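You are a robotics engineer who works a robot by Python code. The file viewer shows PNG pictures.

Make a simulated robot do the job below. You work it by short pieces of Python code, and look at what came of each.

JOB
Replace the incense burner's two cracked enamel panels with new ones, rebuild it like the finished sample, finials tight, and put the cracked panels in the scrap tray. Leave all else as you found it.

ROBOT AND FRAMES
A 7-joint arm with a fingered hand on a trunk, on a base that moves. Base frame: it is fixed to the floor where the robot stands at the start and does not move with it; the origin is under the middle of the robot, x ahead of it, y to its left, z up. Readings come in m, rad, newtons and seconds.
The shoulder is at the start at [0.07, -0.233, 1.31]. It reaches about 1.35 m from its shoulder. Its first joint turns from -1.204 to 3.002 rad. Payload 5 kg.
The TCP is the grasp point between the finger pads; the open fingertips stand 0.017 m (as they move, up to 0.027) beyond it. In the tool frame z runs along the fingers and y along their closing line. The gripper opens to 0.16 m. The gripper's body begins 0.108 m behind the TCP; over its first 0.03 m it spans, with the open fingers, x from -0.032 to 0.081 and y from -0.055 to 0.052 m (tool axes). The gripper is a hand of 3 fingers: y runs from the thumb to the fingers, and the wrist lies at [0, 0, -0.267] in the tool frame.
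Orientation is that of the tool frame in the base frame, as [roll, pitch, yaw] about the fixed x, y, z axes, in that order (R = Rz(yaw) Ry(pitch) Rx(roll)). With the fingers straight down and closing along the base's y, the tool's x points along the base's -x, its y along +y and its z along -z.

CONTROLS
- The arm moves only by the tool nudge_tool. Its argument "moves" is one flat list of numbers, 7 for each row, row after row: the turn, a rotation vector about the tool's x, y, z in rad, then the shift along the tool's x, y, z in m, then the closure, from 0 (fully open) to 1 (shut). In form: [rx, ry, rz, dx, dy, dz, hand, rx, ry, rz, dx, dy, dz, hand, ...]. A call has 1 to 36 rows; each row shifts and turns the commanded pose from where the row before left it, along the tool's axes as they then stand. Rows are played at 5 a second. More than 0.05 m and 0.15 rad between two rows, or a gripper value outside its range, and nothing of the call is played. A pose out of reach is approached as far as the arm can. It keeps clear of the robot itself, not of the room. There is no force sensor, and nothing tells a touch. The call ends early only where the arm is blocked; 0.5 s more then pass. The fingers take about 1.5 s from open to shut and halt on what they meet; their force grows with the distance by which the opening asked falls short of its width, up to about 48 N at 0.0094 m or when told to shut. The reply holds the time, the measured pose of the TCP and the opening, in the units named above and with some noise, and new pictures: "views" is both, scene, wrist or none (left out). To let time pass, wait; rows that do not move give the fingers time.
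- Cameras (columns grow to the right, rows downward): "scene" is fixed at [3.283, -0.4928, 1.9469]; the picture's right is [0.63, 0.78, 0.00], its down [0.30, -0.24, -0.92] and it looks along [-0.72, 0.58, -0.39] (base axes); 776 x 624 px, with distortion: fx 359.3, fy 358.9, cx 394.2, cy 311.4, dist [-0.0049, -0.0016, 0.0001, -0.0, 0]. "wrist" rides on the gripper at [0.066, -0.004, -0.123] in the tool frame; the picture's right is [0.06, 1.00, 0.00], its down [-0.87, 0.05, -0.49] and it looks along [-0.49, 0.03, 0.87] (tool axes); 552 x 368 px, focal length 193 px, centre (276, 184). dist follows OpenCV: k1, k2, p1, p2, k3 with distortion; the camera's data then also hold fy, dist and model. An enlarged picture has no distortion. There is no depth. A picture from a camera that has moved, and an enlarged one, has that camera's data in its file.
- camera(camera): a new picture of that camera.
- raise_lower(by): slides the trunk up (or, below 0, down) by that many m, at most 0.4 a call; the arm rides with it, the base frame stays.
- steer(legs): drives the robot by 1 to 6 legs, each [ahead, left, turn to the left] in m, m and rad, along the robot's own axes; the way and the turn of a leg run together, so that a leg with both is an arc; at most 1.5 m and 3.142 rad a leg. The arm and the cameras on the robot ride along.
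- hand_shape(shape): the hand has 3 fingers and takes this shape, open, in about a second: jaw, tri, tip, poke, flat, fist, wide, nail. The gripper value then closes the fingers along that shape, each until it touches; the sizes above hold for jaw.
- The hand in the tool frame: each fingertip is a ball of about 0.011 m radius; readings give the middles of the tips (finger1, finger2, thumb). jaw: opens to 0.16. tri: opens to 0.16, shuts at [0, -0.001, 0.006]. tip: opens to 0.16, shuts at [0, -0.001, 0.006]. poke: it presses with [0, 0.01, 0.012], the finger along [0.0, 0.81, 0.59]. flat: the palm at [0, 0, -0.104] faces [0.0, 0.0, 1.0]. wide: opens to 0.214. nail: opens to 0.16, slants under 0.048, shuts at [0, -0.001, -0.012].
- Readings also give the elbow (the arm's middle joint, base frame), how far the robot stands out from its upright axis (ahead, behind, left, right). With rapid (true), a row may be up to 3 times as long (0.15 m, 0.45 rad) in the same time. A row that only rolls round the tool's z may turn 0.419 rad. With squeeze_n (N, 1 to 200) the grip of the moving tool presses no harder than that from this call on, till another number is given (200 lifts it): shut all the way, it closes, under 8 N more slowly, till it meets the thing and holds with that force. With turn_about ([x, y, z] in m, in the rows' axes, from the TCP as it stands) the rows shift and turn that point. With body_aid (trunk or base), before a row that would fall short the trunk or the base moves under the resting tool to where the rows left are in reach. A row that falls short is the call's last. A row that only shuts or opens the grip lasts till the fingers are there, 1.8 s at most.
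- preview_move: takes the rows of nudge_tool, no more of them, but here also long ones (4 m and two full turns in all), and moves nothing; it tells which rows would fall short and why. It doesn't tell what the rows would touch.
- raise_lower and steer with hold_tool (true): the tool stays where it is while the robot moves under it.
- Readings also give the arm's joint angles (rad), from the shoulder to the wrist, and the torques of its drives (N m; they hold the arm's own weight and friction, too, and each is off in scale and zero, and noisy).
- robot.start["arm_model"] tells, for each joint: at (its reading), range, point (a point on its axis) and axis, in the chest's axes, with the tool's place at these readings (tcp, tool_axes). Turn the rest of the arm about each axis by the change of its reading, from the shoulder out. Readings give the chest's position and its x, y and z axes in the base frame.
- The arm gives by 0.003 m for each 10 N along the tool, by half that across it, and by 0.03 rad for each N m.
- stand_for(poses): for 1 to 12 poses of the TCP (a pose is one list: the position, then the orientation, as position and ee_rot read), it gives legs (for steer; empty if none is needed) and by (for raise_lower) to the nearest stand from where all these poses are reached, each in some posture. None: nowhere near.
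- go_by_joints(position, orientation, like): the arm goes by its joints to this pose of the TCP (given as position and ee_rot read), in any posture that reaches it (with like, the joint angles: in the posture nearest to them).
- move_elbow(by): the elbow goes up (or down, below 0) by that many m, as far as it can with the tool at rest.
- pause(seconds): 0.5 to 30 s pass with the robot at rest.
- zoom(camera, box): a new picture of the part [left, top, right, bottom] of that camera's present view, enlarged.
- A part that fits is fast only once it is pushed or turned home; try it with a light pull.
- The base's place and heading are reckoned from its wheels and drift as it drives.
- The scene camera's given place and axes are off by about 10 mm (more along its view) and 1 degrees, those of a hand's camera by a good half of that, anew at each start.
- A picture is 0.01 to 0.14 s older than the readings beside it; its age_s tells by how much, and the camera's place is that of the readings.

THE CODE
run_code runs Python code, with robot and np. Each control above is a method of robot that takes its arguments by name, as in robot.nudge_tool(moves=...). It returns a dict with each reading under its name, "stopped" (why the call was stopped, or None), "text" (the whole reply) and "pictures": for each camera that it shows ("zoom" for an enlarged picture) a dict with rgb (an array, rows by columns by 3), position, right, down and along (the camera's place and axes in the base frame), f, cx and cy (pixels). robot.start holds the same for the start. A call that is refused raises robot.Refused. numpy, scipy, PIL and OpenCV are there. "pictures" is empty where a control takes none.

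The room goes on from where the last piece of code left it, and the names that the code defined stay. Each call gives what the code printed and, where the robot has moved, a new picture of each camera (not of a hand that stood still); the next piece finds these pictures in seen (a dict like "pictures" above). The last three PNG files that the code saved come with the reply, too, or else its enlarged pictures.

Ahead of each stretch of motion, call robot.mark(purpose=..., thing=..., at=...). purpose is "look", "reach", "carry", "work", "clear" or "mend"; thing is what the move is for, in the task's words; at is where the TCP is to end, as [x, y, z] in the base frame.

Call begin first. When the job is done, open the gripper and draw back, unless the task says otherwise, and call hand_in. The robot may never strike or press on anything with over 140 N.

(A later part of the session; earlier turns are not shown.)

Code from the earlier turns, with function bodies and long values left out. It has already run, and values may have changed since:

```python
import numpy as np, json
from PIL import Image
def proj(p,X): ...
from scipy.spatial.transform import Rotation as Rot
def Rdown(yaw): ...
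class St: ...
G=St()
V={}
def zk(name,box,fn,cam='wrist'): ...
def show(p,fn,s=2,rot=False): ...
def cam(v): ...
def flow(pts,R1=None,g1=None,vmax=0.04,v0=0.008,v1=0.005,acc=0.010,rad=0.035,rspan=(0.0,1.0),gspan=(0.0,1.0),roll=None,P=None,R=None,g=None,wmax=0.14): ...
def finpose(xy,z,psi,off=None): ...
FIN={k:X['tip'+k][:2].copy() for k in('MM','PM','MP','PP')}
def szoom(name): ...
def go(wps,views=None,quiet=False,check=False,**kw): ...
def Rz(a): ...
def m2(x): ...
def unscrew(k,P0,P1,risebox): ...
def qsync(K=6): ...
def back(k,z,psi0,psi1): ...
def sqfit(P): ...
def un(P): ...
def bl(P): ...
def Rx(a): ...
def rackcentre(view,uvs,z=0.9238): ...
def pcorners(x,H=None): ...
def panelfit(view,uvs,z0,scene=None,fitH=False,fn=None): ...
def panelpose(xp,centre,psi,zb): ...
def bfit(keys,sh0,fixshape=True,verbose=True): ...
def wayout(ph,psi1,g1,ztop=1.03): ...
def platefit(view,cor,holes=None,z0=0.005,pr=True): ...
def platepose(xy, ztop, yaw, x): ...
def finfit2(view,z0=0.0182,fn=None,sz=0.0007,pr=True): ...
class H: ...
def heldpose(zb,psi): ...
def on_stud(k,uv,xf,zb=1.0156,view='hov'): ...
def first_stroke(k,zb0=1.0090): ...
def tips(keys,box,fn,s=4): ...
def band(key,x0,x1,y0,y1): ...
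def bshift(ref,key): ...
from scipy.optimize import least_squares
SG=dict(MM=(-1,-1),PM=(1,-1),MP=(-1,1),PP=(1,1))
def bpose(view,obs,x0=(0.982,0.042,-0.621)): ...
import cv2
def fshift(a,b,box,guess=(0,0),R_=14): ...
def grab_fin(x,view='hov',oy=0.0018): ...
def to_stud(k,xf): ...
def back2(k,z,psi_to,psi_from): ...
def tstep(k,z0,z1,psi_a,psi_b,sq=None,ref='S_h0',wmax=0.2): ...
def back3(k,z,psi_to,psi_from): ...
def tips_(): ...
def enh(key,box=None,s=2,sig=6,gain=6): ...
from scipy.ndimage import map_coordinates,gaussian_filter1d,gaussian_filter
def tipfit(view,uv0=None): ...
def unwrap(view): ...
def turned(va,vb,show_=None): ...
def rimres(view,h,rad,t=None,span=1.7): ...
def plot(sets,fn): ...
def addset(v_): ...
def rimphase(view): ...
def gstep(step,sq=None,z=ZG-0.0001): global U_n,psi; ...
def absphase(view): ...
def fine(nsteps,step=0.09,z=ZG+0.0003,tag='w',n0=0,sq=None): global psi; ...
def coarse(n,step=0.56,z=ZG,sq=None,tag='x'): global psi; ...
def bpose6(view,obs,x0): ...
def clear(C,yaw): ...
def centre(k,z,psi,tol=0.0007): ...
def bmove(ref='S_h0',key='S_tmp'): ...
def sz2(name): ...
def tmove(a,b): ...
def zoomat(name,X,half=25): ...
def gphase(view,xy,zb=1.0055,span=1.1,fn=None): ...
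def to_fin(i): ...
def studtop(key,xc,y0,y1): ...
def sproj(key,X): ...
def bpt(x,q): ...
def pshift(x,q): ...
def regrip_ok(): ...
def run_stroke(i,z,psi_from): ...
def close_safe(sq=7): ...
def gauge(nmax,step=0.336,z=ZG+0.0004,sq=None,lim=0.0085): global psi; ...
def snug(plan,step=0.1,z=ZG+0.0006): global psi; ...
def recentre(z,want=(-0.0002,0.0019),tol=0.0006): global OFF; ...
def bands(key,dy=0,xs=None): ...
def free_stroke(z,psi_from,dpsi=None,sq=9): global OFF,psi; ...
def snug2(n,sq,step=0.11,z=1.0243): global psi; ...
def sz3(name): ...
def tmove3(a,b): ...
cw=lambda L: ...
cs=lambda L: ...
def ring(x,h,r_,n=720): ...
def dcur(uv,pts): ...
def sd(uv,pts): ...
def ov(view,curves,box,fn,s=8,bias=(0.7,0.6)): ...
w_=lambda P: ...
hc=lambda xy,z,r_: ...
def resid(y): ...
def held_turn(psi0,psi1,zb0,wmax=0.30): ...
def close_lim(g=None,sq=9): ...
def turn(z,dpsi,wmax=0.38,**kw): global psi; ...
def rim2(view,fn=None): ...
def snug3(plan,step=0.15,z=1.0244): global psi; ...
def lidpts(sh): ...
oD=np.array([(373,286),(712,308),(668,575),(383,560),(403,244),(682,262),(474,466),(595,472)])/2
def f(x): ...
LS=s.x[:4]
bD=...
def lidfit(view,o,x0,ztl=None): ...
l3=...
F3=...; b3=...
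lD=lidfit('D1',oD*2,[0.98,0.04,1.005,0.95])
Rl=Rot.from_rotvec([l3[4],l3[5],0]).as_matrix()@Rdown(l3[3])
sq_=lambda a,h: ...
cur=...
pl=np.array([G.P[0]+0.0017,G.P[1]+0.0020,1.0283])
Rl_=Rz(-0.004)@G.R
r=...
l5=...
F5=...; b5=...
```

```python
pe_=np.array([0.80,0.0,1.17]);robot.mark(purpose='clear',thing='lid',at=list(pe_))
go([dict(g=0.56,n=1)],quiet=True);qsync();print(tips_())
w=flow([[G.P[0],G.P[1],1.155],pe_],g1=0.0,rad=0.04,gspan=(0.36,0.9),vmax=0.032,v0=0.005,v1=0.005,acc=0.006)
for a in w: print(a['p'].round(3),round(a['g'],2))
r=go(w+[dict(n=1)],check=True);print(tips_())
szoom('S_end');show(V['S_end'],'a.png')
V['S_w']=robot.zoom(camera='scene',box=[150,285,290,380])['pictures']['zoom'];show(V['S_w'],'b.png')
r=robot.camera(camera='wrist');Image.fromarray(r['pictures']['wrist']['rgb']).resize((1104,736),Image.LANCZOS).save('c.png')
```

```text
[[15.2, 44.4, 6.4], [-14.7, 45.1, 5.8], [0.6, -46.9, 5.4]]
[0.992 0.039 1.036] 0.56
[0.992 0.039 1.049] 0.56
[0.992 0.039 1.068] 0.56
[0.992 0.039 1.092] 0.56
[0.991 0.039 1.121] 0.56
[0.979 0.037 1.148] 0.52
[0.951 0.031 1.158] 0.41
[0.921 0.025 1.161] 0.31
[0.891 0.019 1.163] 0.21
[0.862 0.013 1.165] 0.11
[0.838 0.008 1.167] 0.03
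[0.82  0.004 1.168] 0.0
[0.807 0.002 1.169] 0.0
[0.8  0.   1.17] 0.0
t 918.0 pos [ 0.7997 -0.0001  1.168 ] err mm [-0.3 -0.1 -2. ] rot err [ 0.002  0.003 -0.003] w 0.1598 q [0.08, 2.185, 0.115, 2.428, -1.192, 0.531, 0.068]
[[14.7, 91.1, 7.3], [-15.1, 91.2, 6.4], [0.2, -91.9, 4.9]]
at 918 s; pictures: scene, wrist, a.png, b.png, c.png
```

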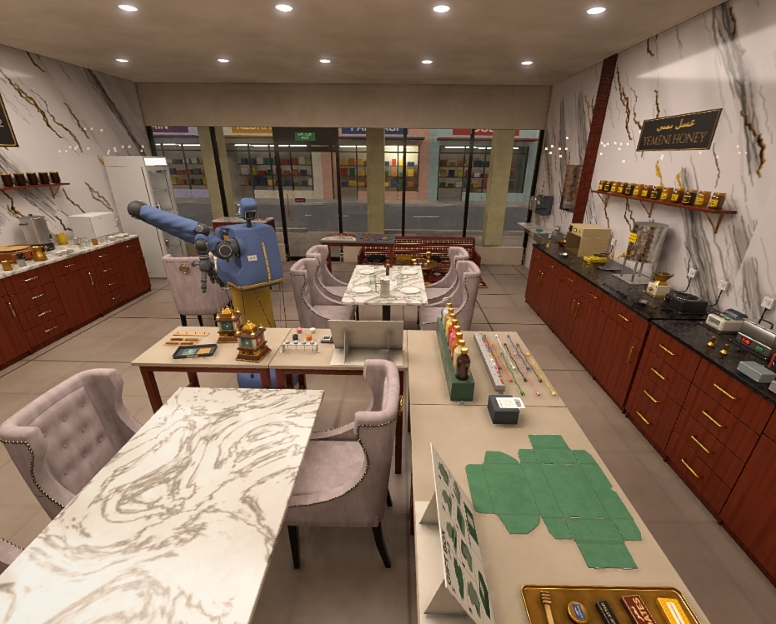

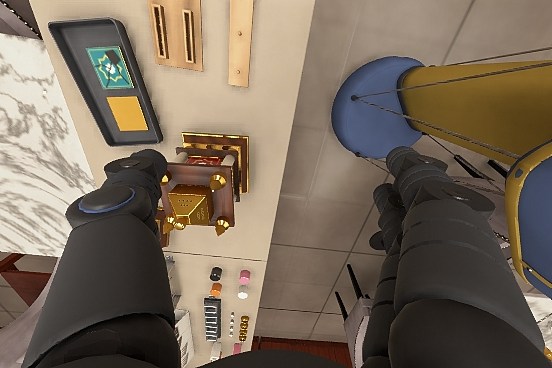

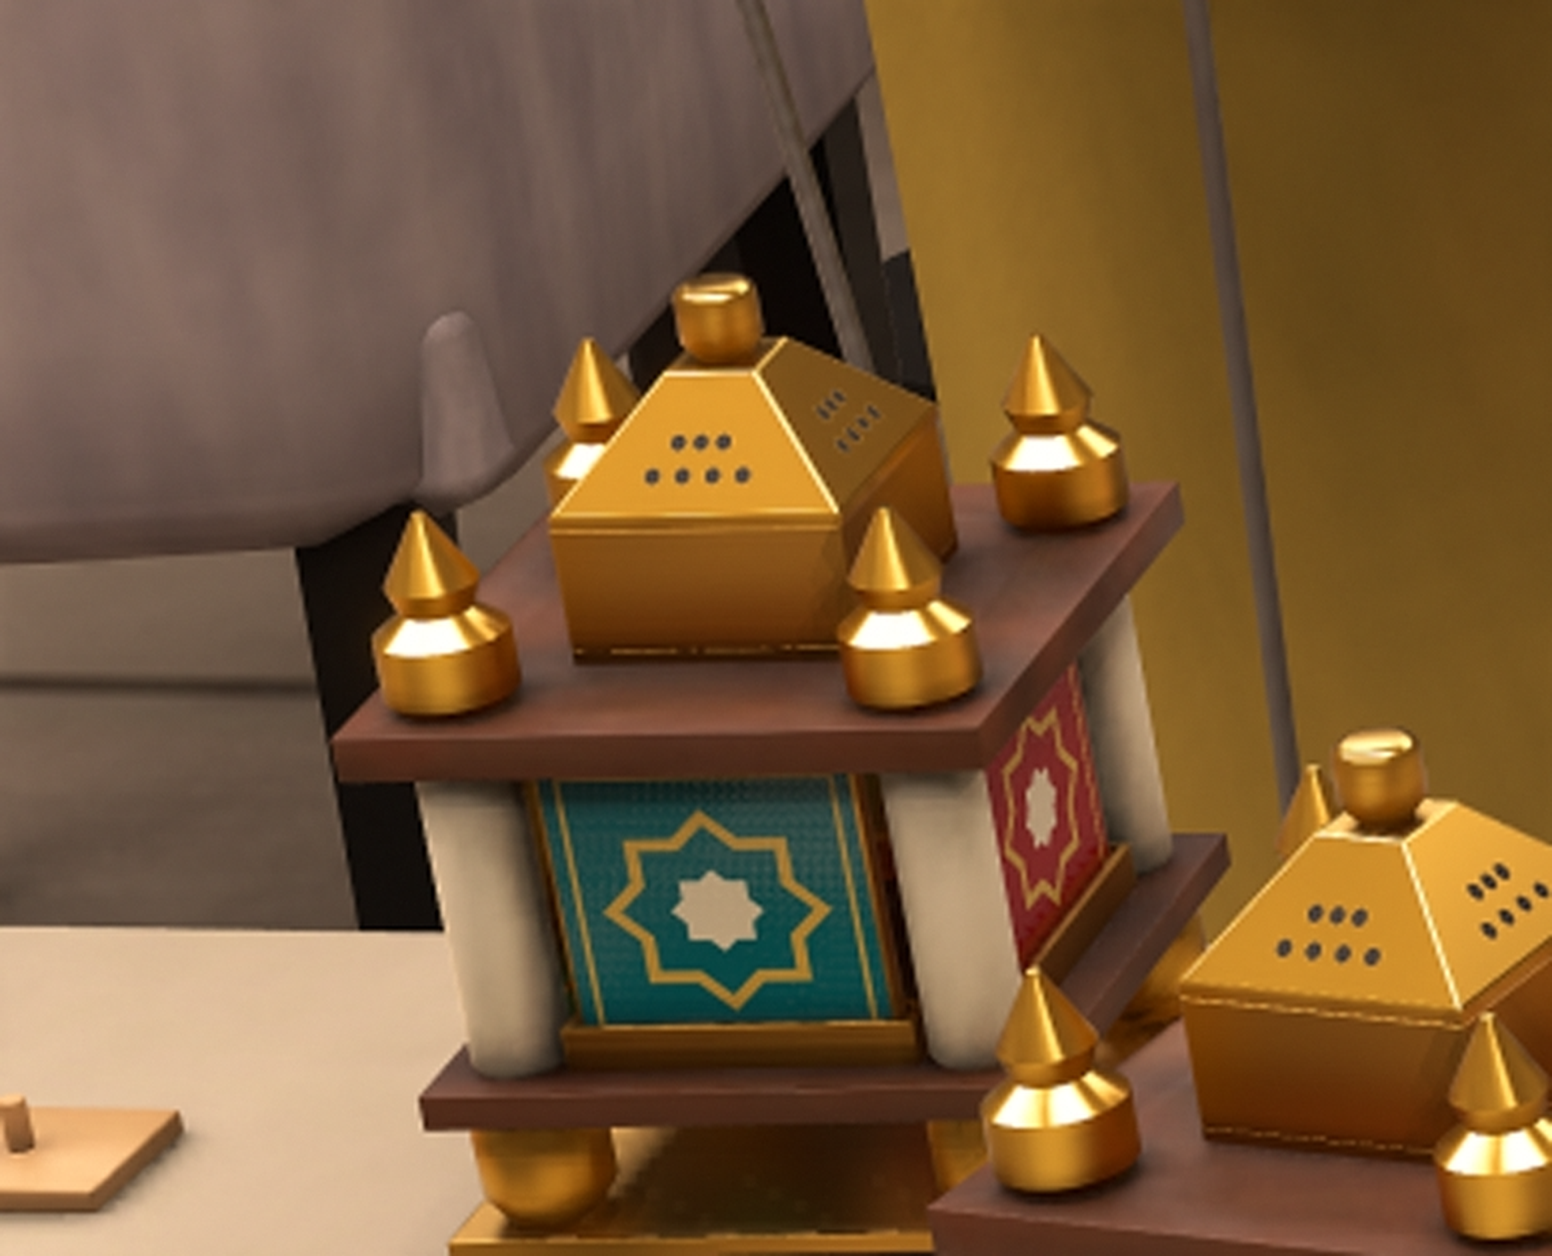

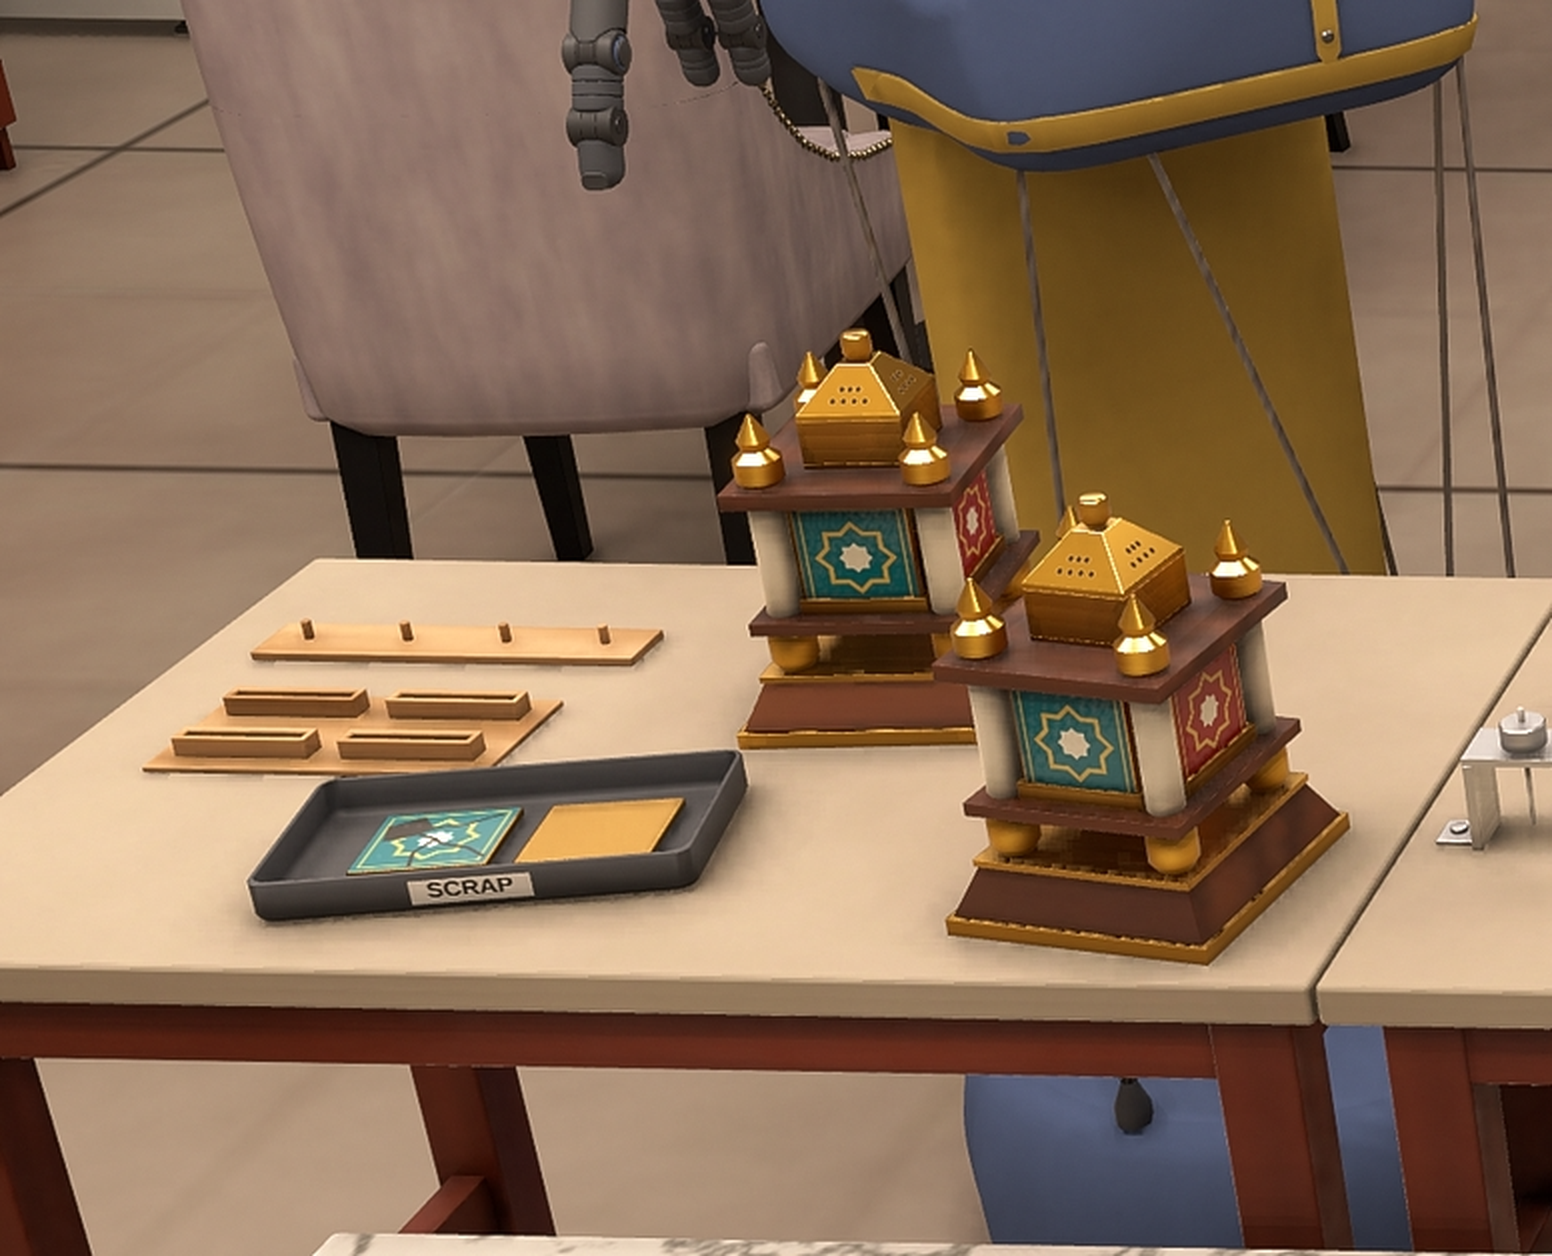

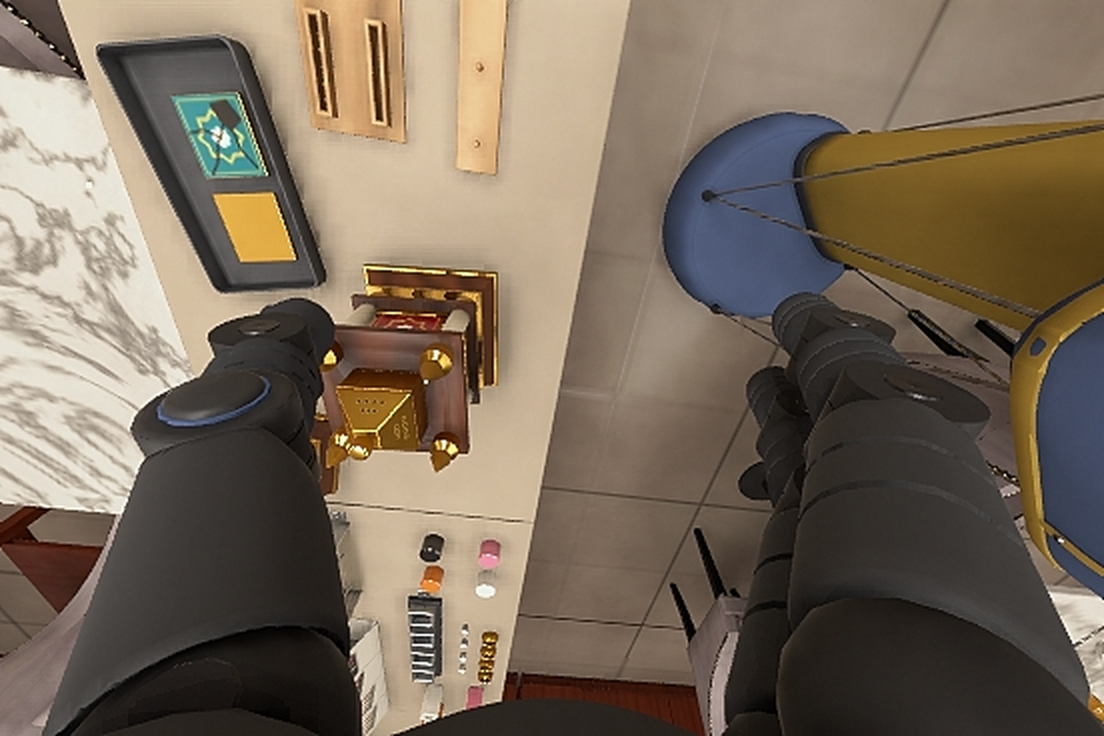

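```python
a=robot.start['pictures']['scene']['rgb'];b=robot.camera(camera='scene')['pictures']['scene']['rgb']
fa,fb=[cv2.GaussianBlur(x.astype(np.float32),(0,0),1.0) for x in (a,b)];fb*=fa.mean((0,1))/fb.mean((0,1))
d=np.abs(fa-fb).max(2);Image.fromarray(np.clip(d*5,0,255).astype(np.uint8)).resize((1552,1248)).save('a.png')
crop=lambda x:np.array(Image.fromarray(x).crop((125,290,420,385)).resize((1475,475),Image.LANCZOS))
Image.fromarray(np.vstack([crop(a),crop(b)])).save('b.png')
# finial heights now against the start, from the wrist pictures taken at the same heading
def tipz(view,tips,pl,x0):
    c=cam(view)
    def P(x,k_,h,z): a_=np.array(SG[k_])*h;return np.array([x[0]+a_[0]*np.cos(x[2])-a_[1]*np.sin(x[2]),x[1]+a_[0]*np.sin(x[2])+a_[1]*np.cos(x[2]),z])
    f=lambda x:np.concatenate([proj(c,P(x,k_,.046,x[4]))-np.array(uv)/2 for k_,uv in tips]+[proj(c,P(x,k_,.064,x[3]))-np.array(uv)/2 for k_,uv in pl])
    s=least_squares(f,[*x0,1.0055,1.048]);return round((s.x[4]-s.x[3])*1000,2)
print('tips over plate, start',tipz('D1',[('PM',(232,182)),('MM',(857,225)),('PP',(298,648)),('MP',(733,670))],[('PM',(208,38)),('MM',(891,86))],(0.98,0.04,-0.62)),
      'now',tipz('L3',[('PM',(278,150)),('MM',(819,193)),('PP',(320,580)),('MP',(714,602))],[('PM',(249,24)),('MM',(859,73))],(0.99,0.04,-0.62)))
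sc=cam('S_v3')
for q in F5:
    u,v=proj(sc,np.array([*F3[q],1.0052+0.0195]));x0=int(round(u-8.2));print(q,(band('S_v3',x0,x0+5,int(v-16),int(v+24))-v).round(2))
```

```text
tips over plate, start 43.0 now 42.87
MM [ 2.71 19.25]
PM [ 3.24 20.13]
MP [ 1.86 18.35]
PP [ 2.5  20.14]
at 918 s; pictures: a.png, b.png
```

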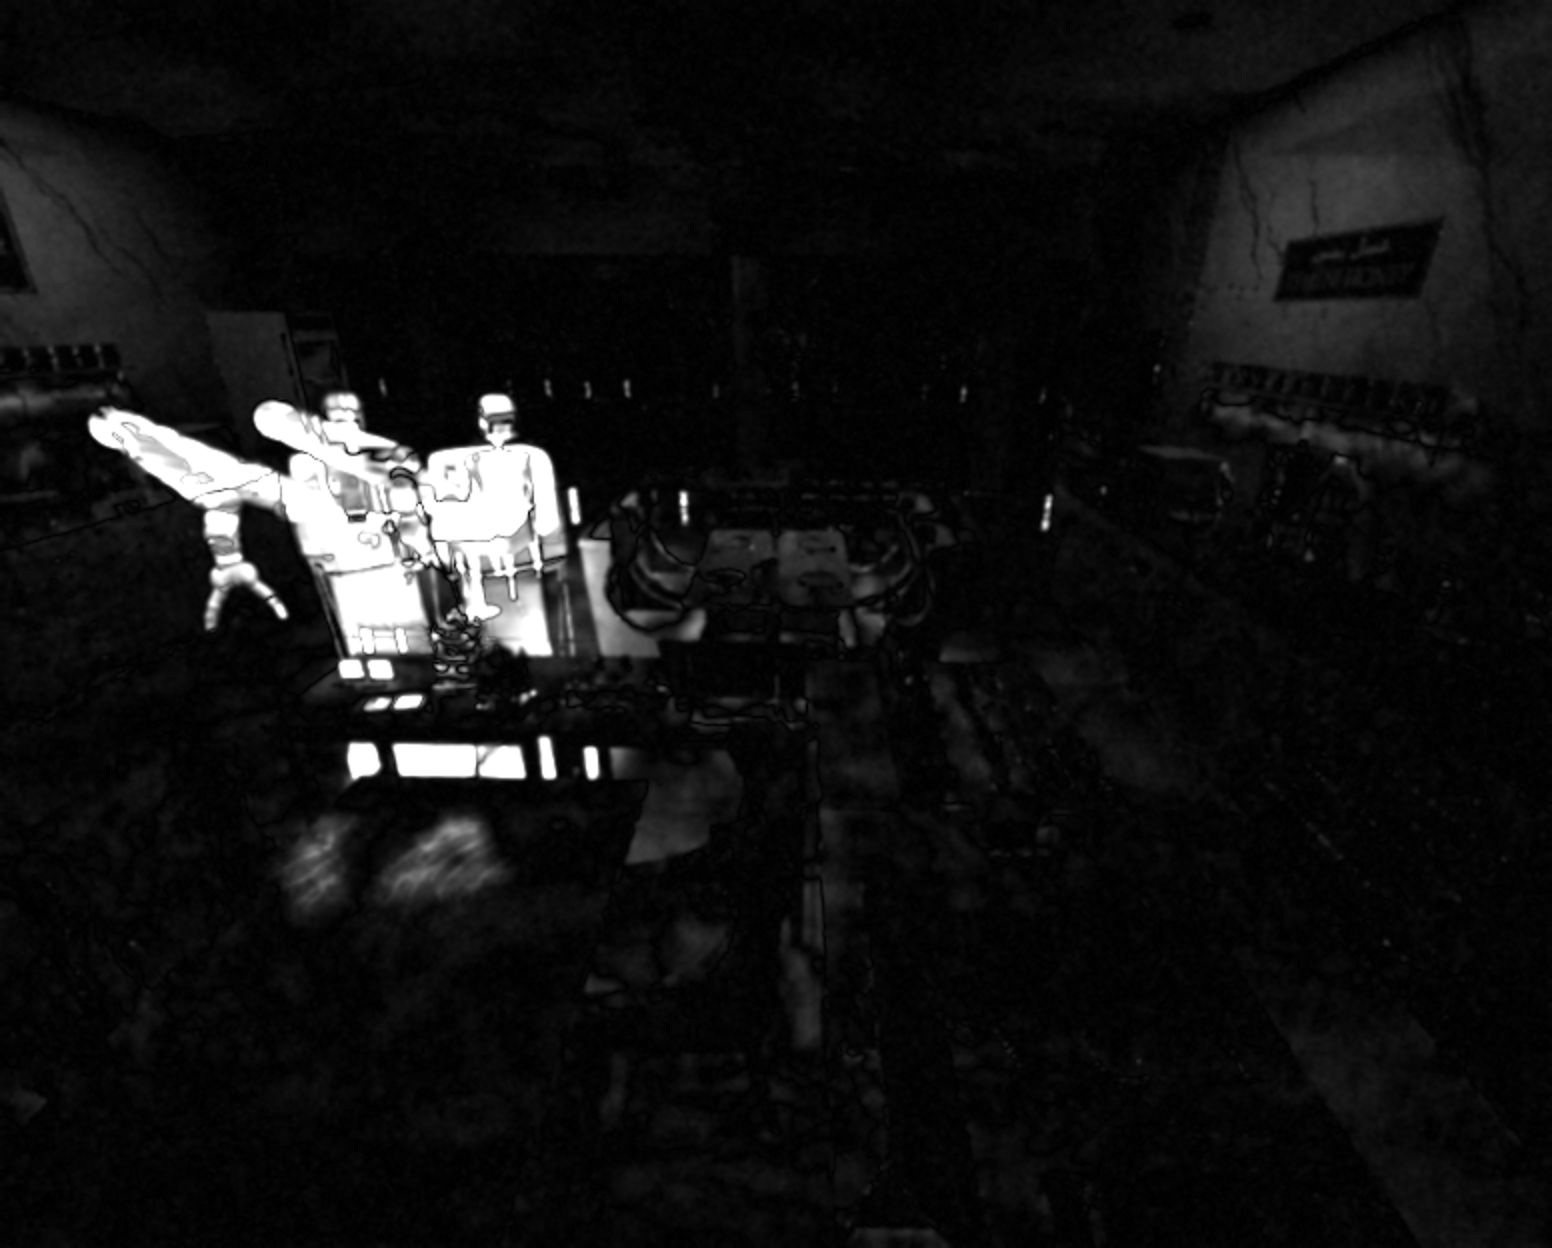

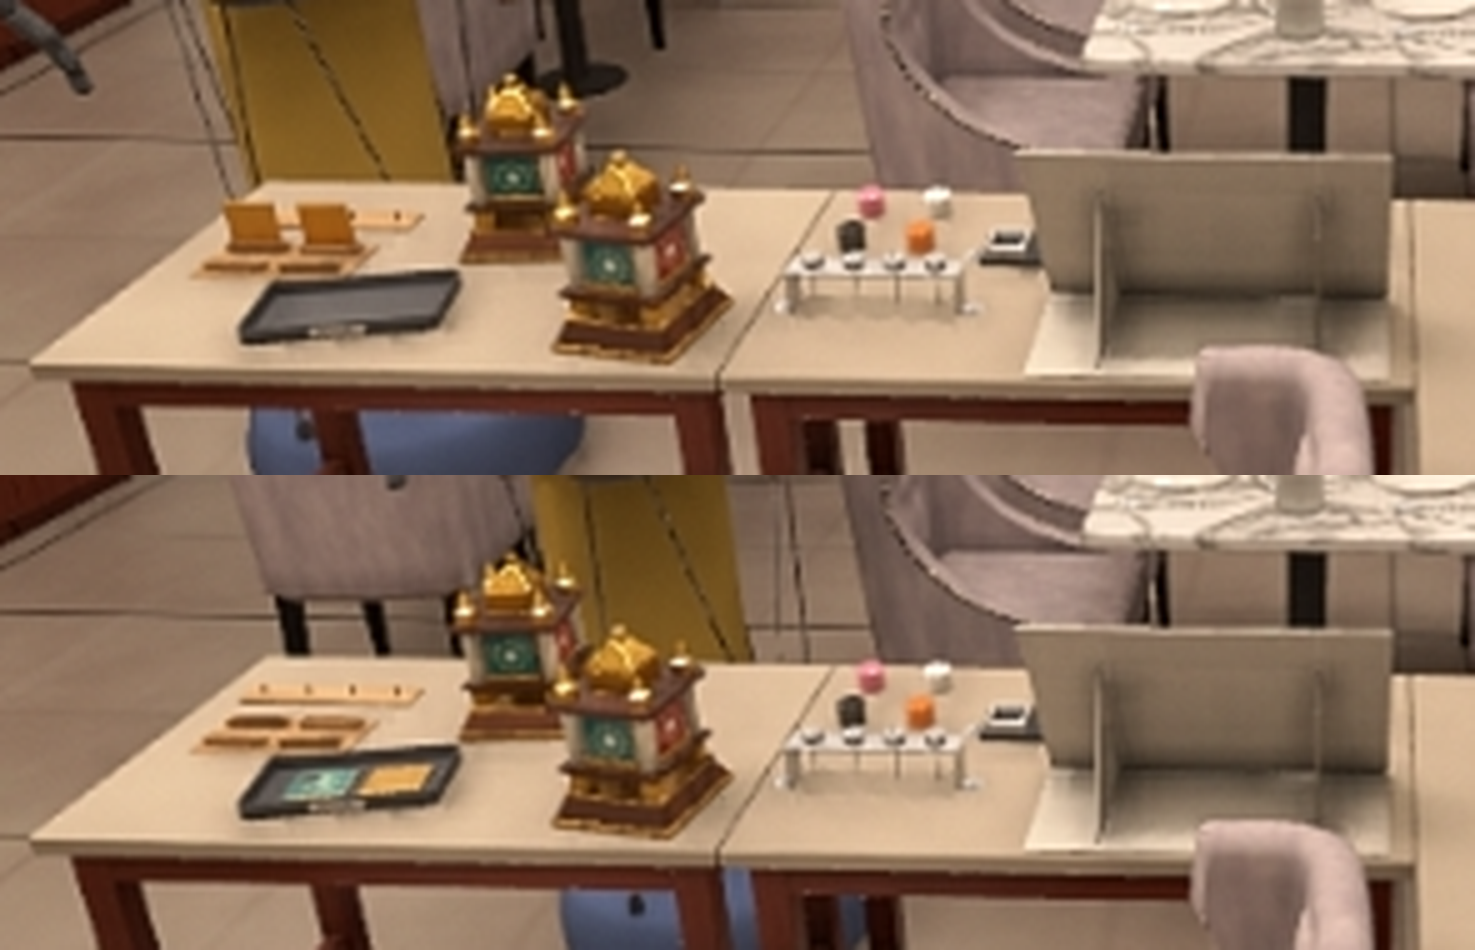

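```python
sc=cam('S_v3');FO={'MM':(0.9224,0.0329),'PM':(0.999,-0.019),'PP':(1.0502,0.0572)}
def tm(a,b,box,d0):
    A=cv2.cvtColor(V[a]['rgb'],cv2.COLOR_RGB2GRAY).astype(np.float32);B=cv2.cvtColor(V[b]['rgb'],cv2.COLOR_RGB2GRAY).astype(np.float32)
    yy,xx=np.mgrid[box[1]:box[3],box[0]:box[2]];T=A[yy,xx];T=(T-T.mean())/T.std()
    def f(d): S=map_coordinates(B,[yy+d[1],xx+d[0]],order=3);return ((S-S.mean())/S.std()-T).ravel()
    s=least_squares(f,d0,loss='soft_l1',f_scale=0.1);return s.x
obs={}
for q in FO:
    u,v=proj(sc,np.array([*FO[q],1.0247]));d0=proj(sc,np.array([*F3[q],1.0247]))-[u,v]
    obs[q]=tm('S_r0','S_v3',(int(u-24),int(v-12),int(u+22),int(v+30)),d0);print(q,obs[q].round(2),d0.round(2))
C_=np.array([0.9863,0.045])
def mv(x,p): return C_+x[:2]+Rz(x[2])[:2,:2]@(np.array(p)-C_)
sh=lambda x,p:proj(sc,np.array([*mv(x,p),1.0247]))-proj(sc,np.array([*p,1.0247]))
s=least_squares(lambda x:np.concatenate([sh(x,FO[q])-obs[q] for q in FO]),[0.004,-0.007,0]);print(s.x.round(4),s.fun.round(2))
d=sh(s.x,(0.9746,0.1087));print('MP shift',d.round(2));x0=531+d[0];xl=int(np.floor(x0));fr=x0-xl
for key in ('S_v3','S_end'):
    bb=band(key,xl,xl+5,200,248)*(1-fr)+band(key,xl+1,xl+6,200,248)*fr;print(key,(bb-d[1]).round(2),'first contact 210.95/227.7, start 211.1/227.6, earlier +1.15 rad 211.5/227.97')
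```

```text
MM [-15.27   5.89] [-13.92   6.4 ]
PM [-18.95   6.4 ] [-18.61   6.46]
PP [-19.48   8.05] [-19.13   8.47]
[ 0.0032 -0.0078 -0.0137] [ 0.14  0.14 -0.18  0.16  0.05 -0.29]
MP shift [-15.48   7.16]
S_v3 [211.52 227.88] first contact 210.95/227.7, start 211.1/227.6, earlier +1.15 rad 211.5/227.97
S_end [211.08 227.86] first contact 210.95/227.7, start 211.1/227.6, earlier +1.15 rad 211.5/227.97
at 918 s; pictures: none, as the robot has not moved
```

```python
ks=['S_f','S_b','S_c','S_d','S_e','S_g','S_h','S_i','S_j','S_k','S_l','S_m']
for q in ks+['S_v3']: print(q,round(V[q]['f']),np.round(V[q]['along'],4))
Image.fromarray(np.vstack([np.hstack([cv2.resize(V[q]['rgb'],(388,314),interpolation=cv2.INTER_AREA) for q in ks[i:i+4]]) for i in (0,4,8)])).save('a.png')
```

```text
S_f 5516 [-0.7185  0.5778 -0.387 ]
S_b 1260 [-0.7185  0.5778 -0.387 ]
S_c 5006 [-0.7185  0.5778 -0.387 ]
S_d 5006 [-0.7185  0.5778 -0.387 ]
S_e 5006 [-0.7185  0.5778 -0.387 ]
S_g 4505 [-0.7185  0.5778 -0.387 ]
S_h 5516 [-0.7185  0.5778 -0.387 ]
S_i 5516 [-0.7185  0.5778 -0.387 ]
S_j 5516 [-0.7185  0.5778 -0.387 ]
S_k 5516 [-0.7185  0.5778 -0.387 ]
S_l 5516 [-0.7185  0.5778 -0.387 ]
S_m 5516 [-0.7185  0.5778 -0.387 ]
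S_v3 5516 [-0.7185  0.5778 -0.387 ]
at 918 s; pictures: a.png
```

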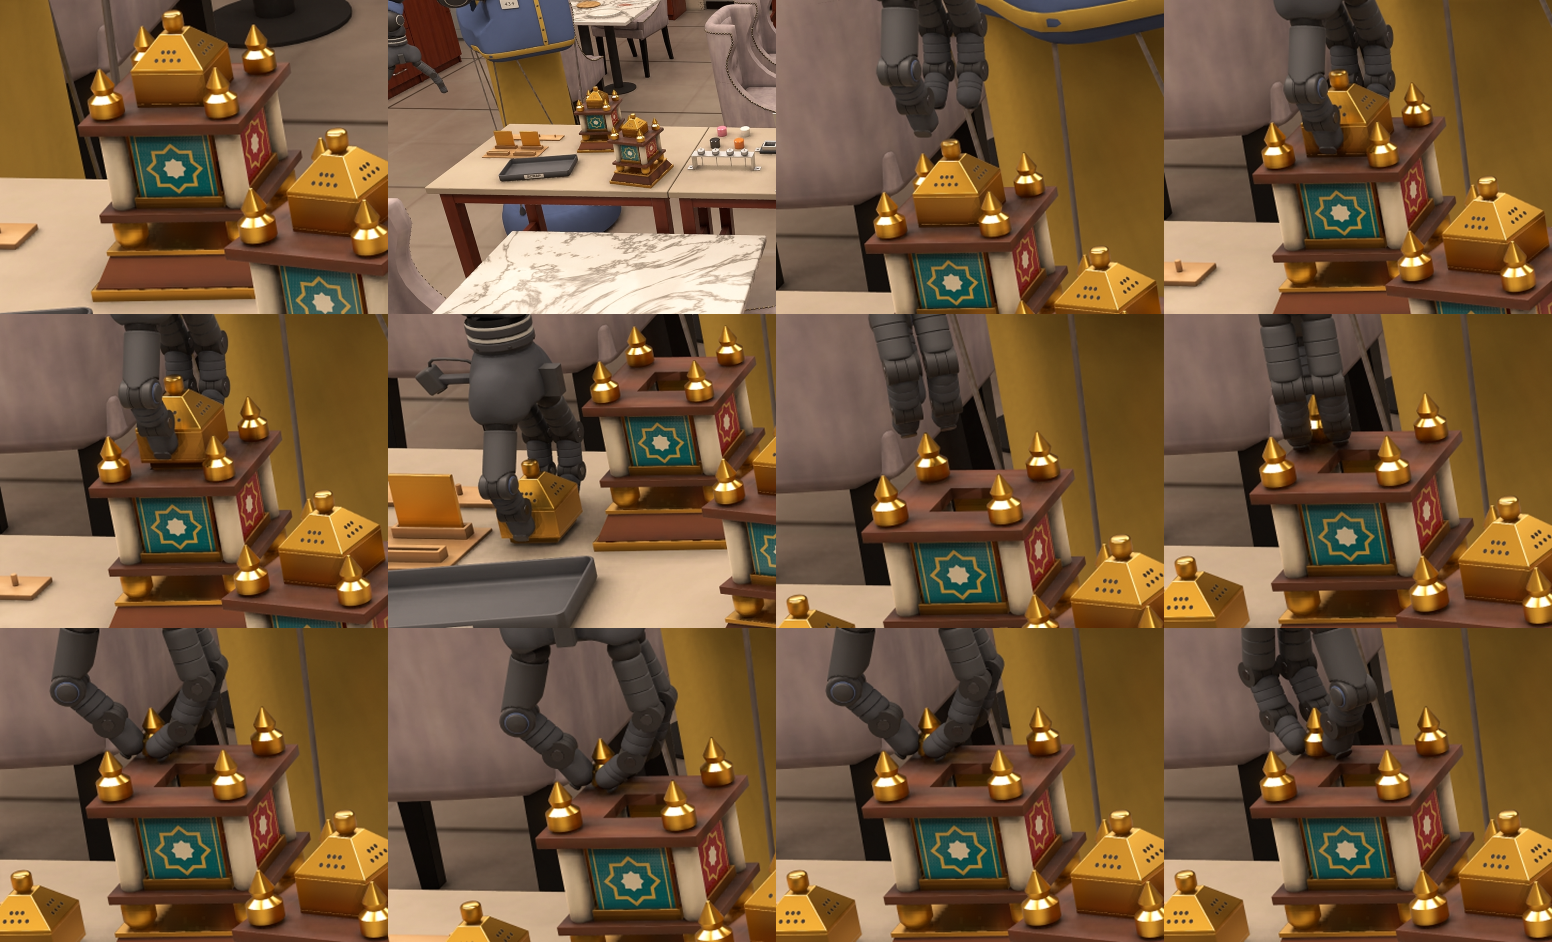

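```python
c0_,c1_=cam('S_h'),cam('S_v3');B0=np.array([0.9826,0.0416,-0.6196])
def bp(x,u,v,z): return np.array([*(x[:2]+Rz(x[2])[:2,:2]@[u,v]),z])
feat={'cornerPM':((.064,-.064,1.001),(-2,-14,26,12)),'cornerPP':((.064,.064,1.001),(-16,-14,14,12)),'cornerMP':((-.064,.064,1.003),(-22,-8,6,22)),
      'holeFL':((.0245,-.0245,1.0055),(-8,-14,20,8)),'holeBL':((-.0245,-.0245,1.0055),(-16,-6,24,12)),'star':((.046,0,0.9645),(-55,-48,55,48))}
B1=np.array([0.9903,0.0373,-0.6135]);o={};vis=V['S_h']['rgb'].copy()
def meas(P0,P1,b):
    u,v=proj(c0_,P0);d0=proj(c1_,P1)-[u,v];box=(int(u+b[0]),int(v+b[1]),int(u+b[2]),int(v+b[3]));cv2.rectangle(vis,box[:2],box[2:],(0,255,0),1)
    return tm('S_h','S_v3',box,d0)
for n_,(p,b) in feat.items(): o[n_]=meas(bp(B0,*p),bp(B1,*p),b)
mod=lambda x,p:proj(c1_,bp(x,*p))-proj(c0_,bp(B0,*p))
s=least_squares(lambda x:np.concatenate([mod(x,feat[n_][0])-o[n_] for n_ in feat]),B1,loss='soft_l1',f_scale=0.2);print(s.x.round(4),s.fun.round(2))
for q in ('MM','PM','PP','MP'):
    out=[]
    for zc,b in ((1.0247,(-22,-10,20,26)),(1.036,(-12,-12,12,16))):
        p=(SG[q][0]*.046,SG[q][1]*.046,zc);m_=meas(bp(B0,*p),bp(s.x,*p),b)-mod(s.x,p);out.append(m_.round(2))
    print(q,out,'deeper by rad',[round(a[1]/0.357,1) for a in out])
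Image.fromarray(vis).resize((1552,1256)).save('a.png')
```

```text
[ 0.9908  0.0372 -0.6128] [-0.93  0.34  0.01  0.09 -0.17  0.26 -0.01 -0.07  0.15 -0.24  1.24 -0.8 ]
MM [array([1.96, 0.75]), array([1.6 , 1.04])] deeper by rad [np.float64(2.1), np.float64(2.9)]
PM [array([1.27, 0.88]), array([0.92, 1.15])] deeper by rad [np.float64(2.5), np.float64(3.2)]
PP [array([1.09, 1.17]), array([0.82, 1.15])] deeper by rad [np.float64(3.3), np.float64(3.2)]
MP [array([1.19, 0.86]), array([1.1 , 0.88])] deeper by rad [np.float64(2.4), np.float64(2.5)]
at 918 s; pictures: a.png
```

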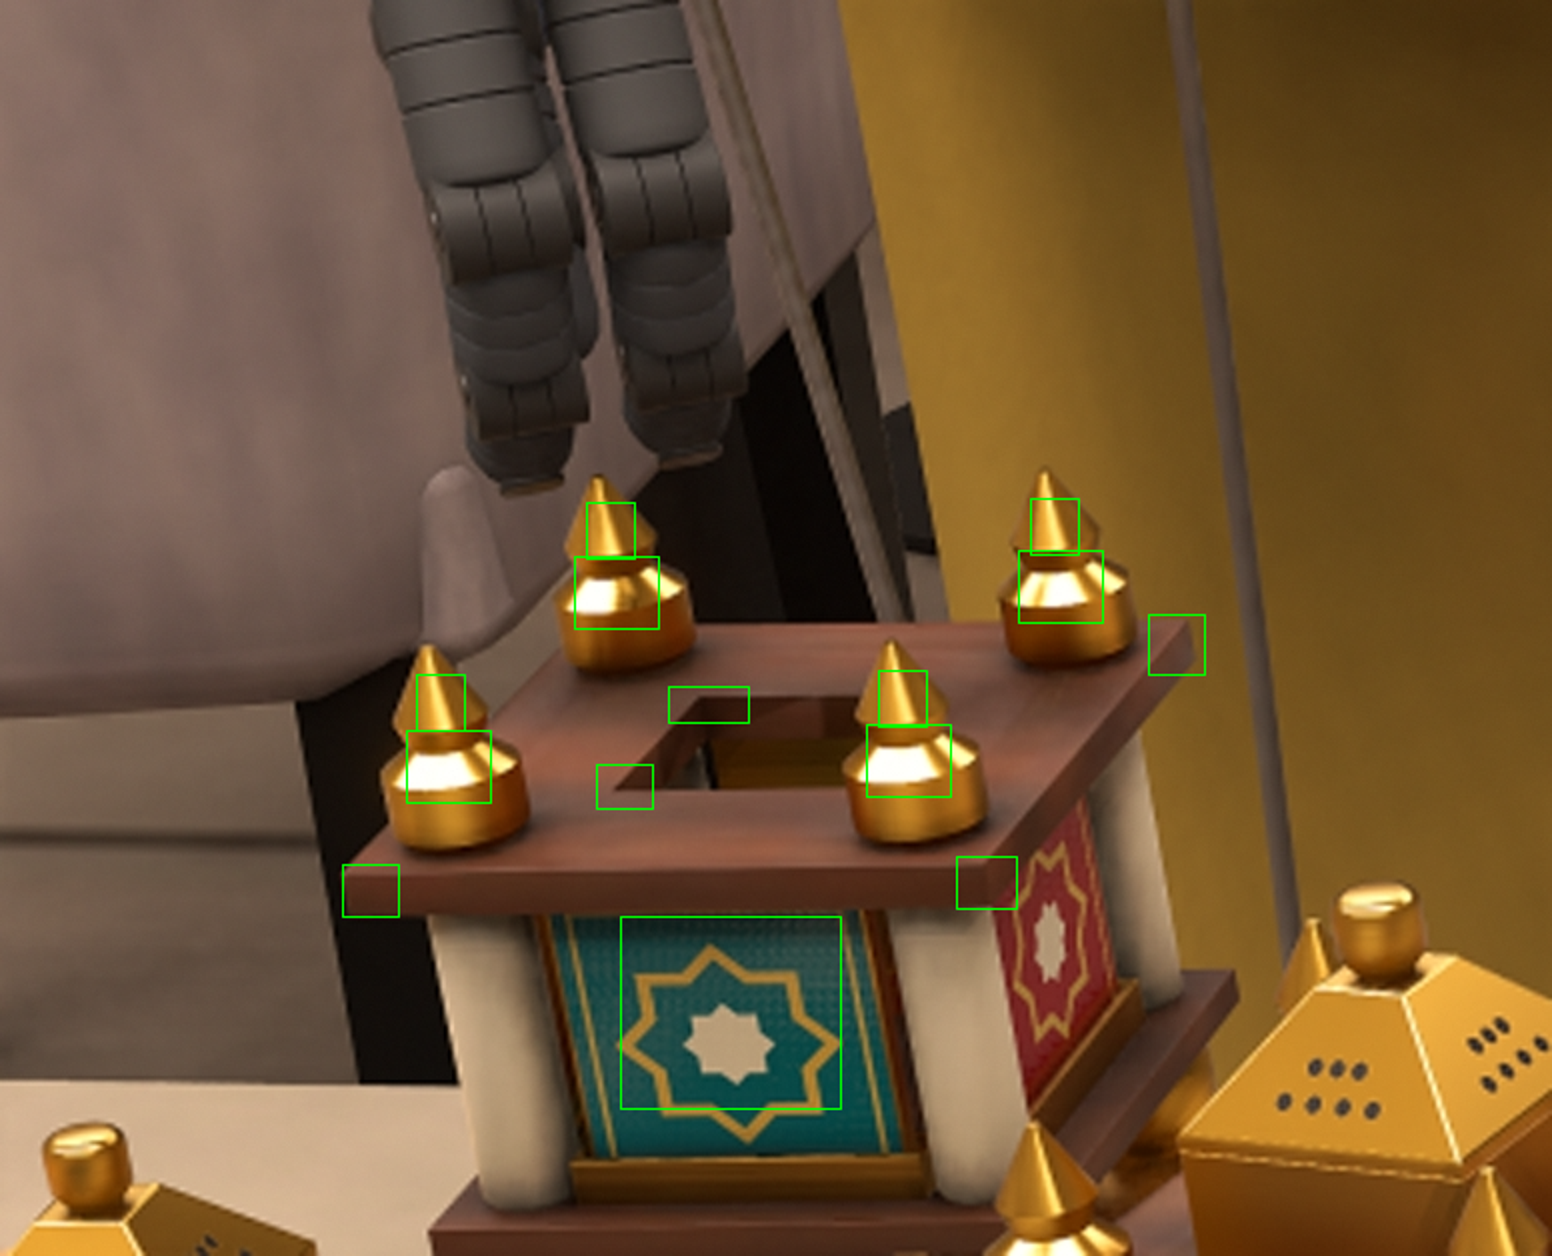

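```python
k='MP';FIN[k]=(F5['MP']+F3['MP'])/2;print(FIN[k]);OFF=np.array([-0.0006,0.0018,0]);psi=1.88;qsync()
ph,Rh=finpose(FIN[k],1.072,psi);robot.mark(purpose='mend',thing='finial',at=list(finpose(FIN[k],1.0246,psi)[0]))
w=flow([[ph[0],ph[1],1.135],ph],R1=Rh,g1=0.81,rad=0.03,rspan=(0.05,0.72),gspan=(0.05,0.7),vmax=0.032,v0=0.006,v1=0.004,acc=0.006)+[dict(n=1)]
r=go(w,check=True);print(tips_())
zk('hv',[196,90,356,197],None);show(V['hv'],'a.png');szoom('S_x0');show(V['S_x0'],'b.png')
```

```text
[0.979  0.1013]
t 921.2 pos [0.98   0.1016 1.0729] err mm [-0.9  0.3  0.9] rot err [ 0.     0.002 -0.   ] w 0.0314 q [-0.597, 2.347, 0.501, 2.162, -1.011, 0.37, -0.707]
[[14.4, 24.4, 5.9], [-15.7, 24.2, 5.9], [-0.8, -27.8, 4.1]]
at 921 s; pictures: scene, wrist, a.png, b.png
```

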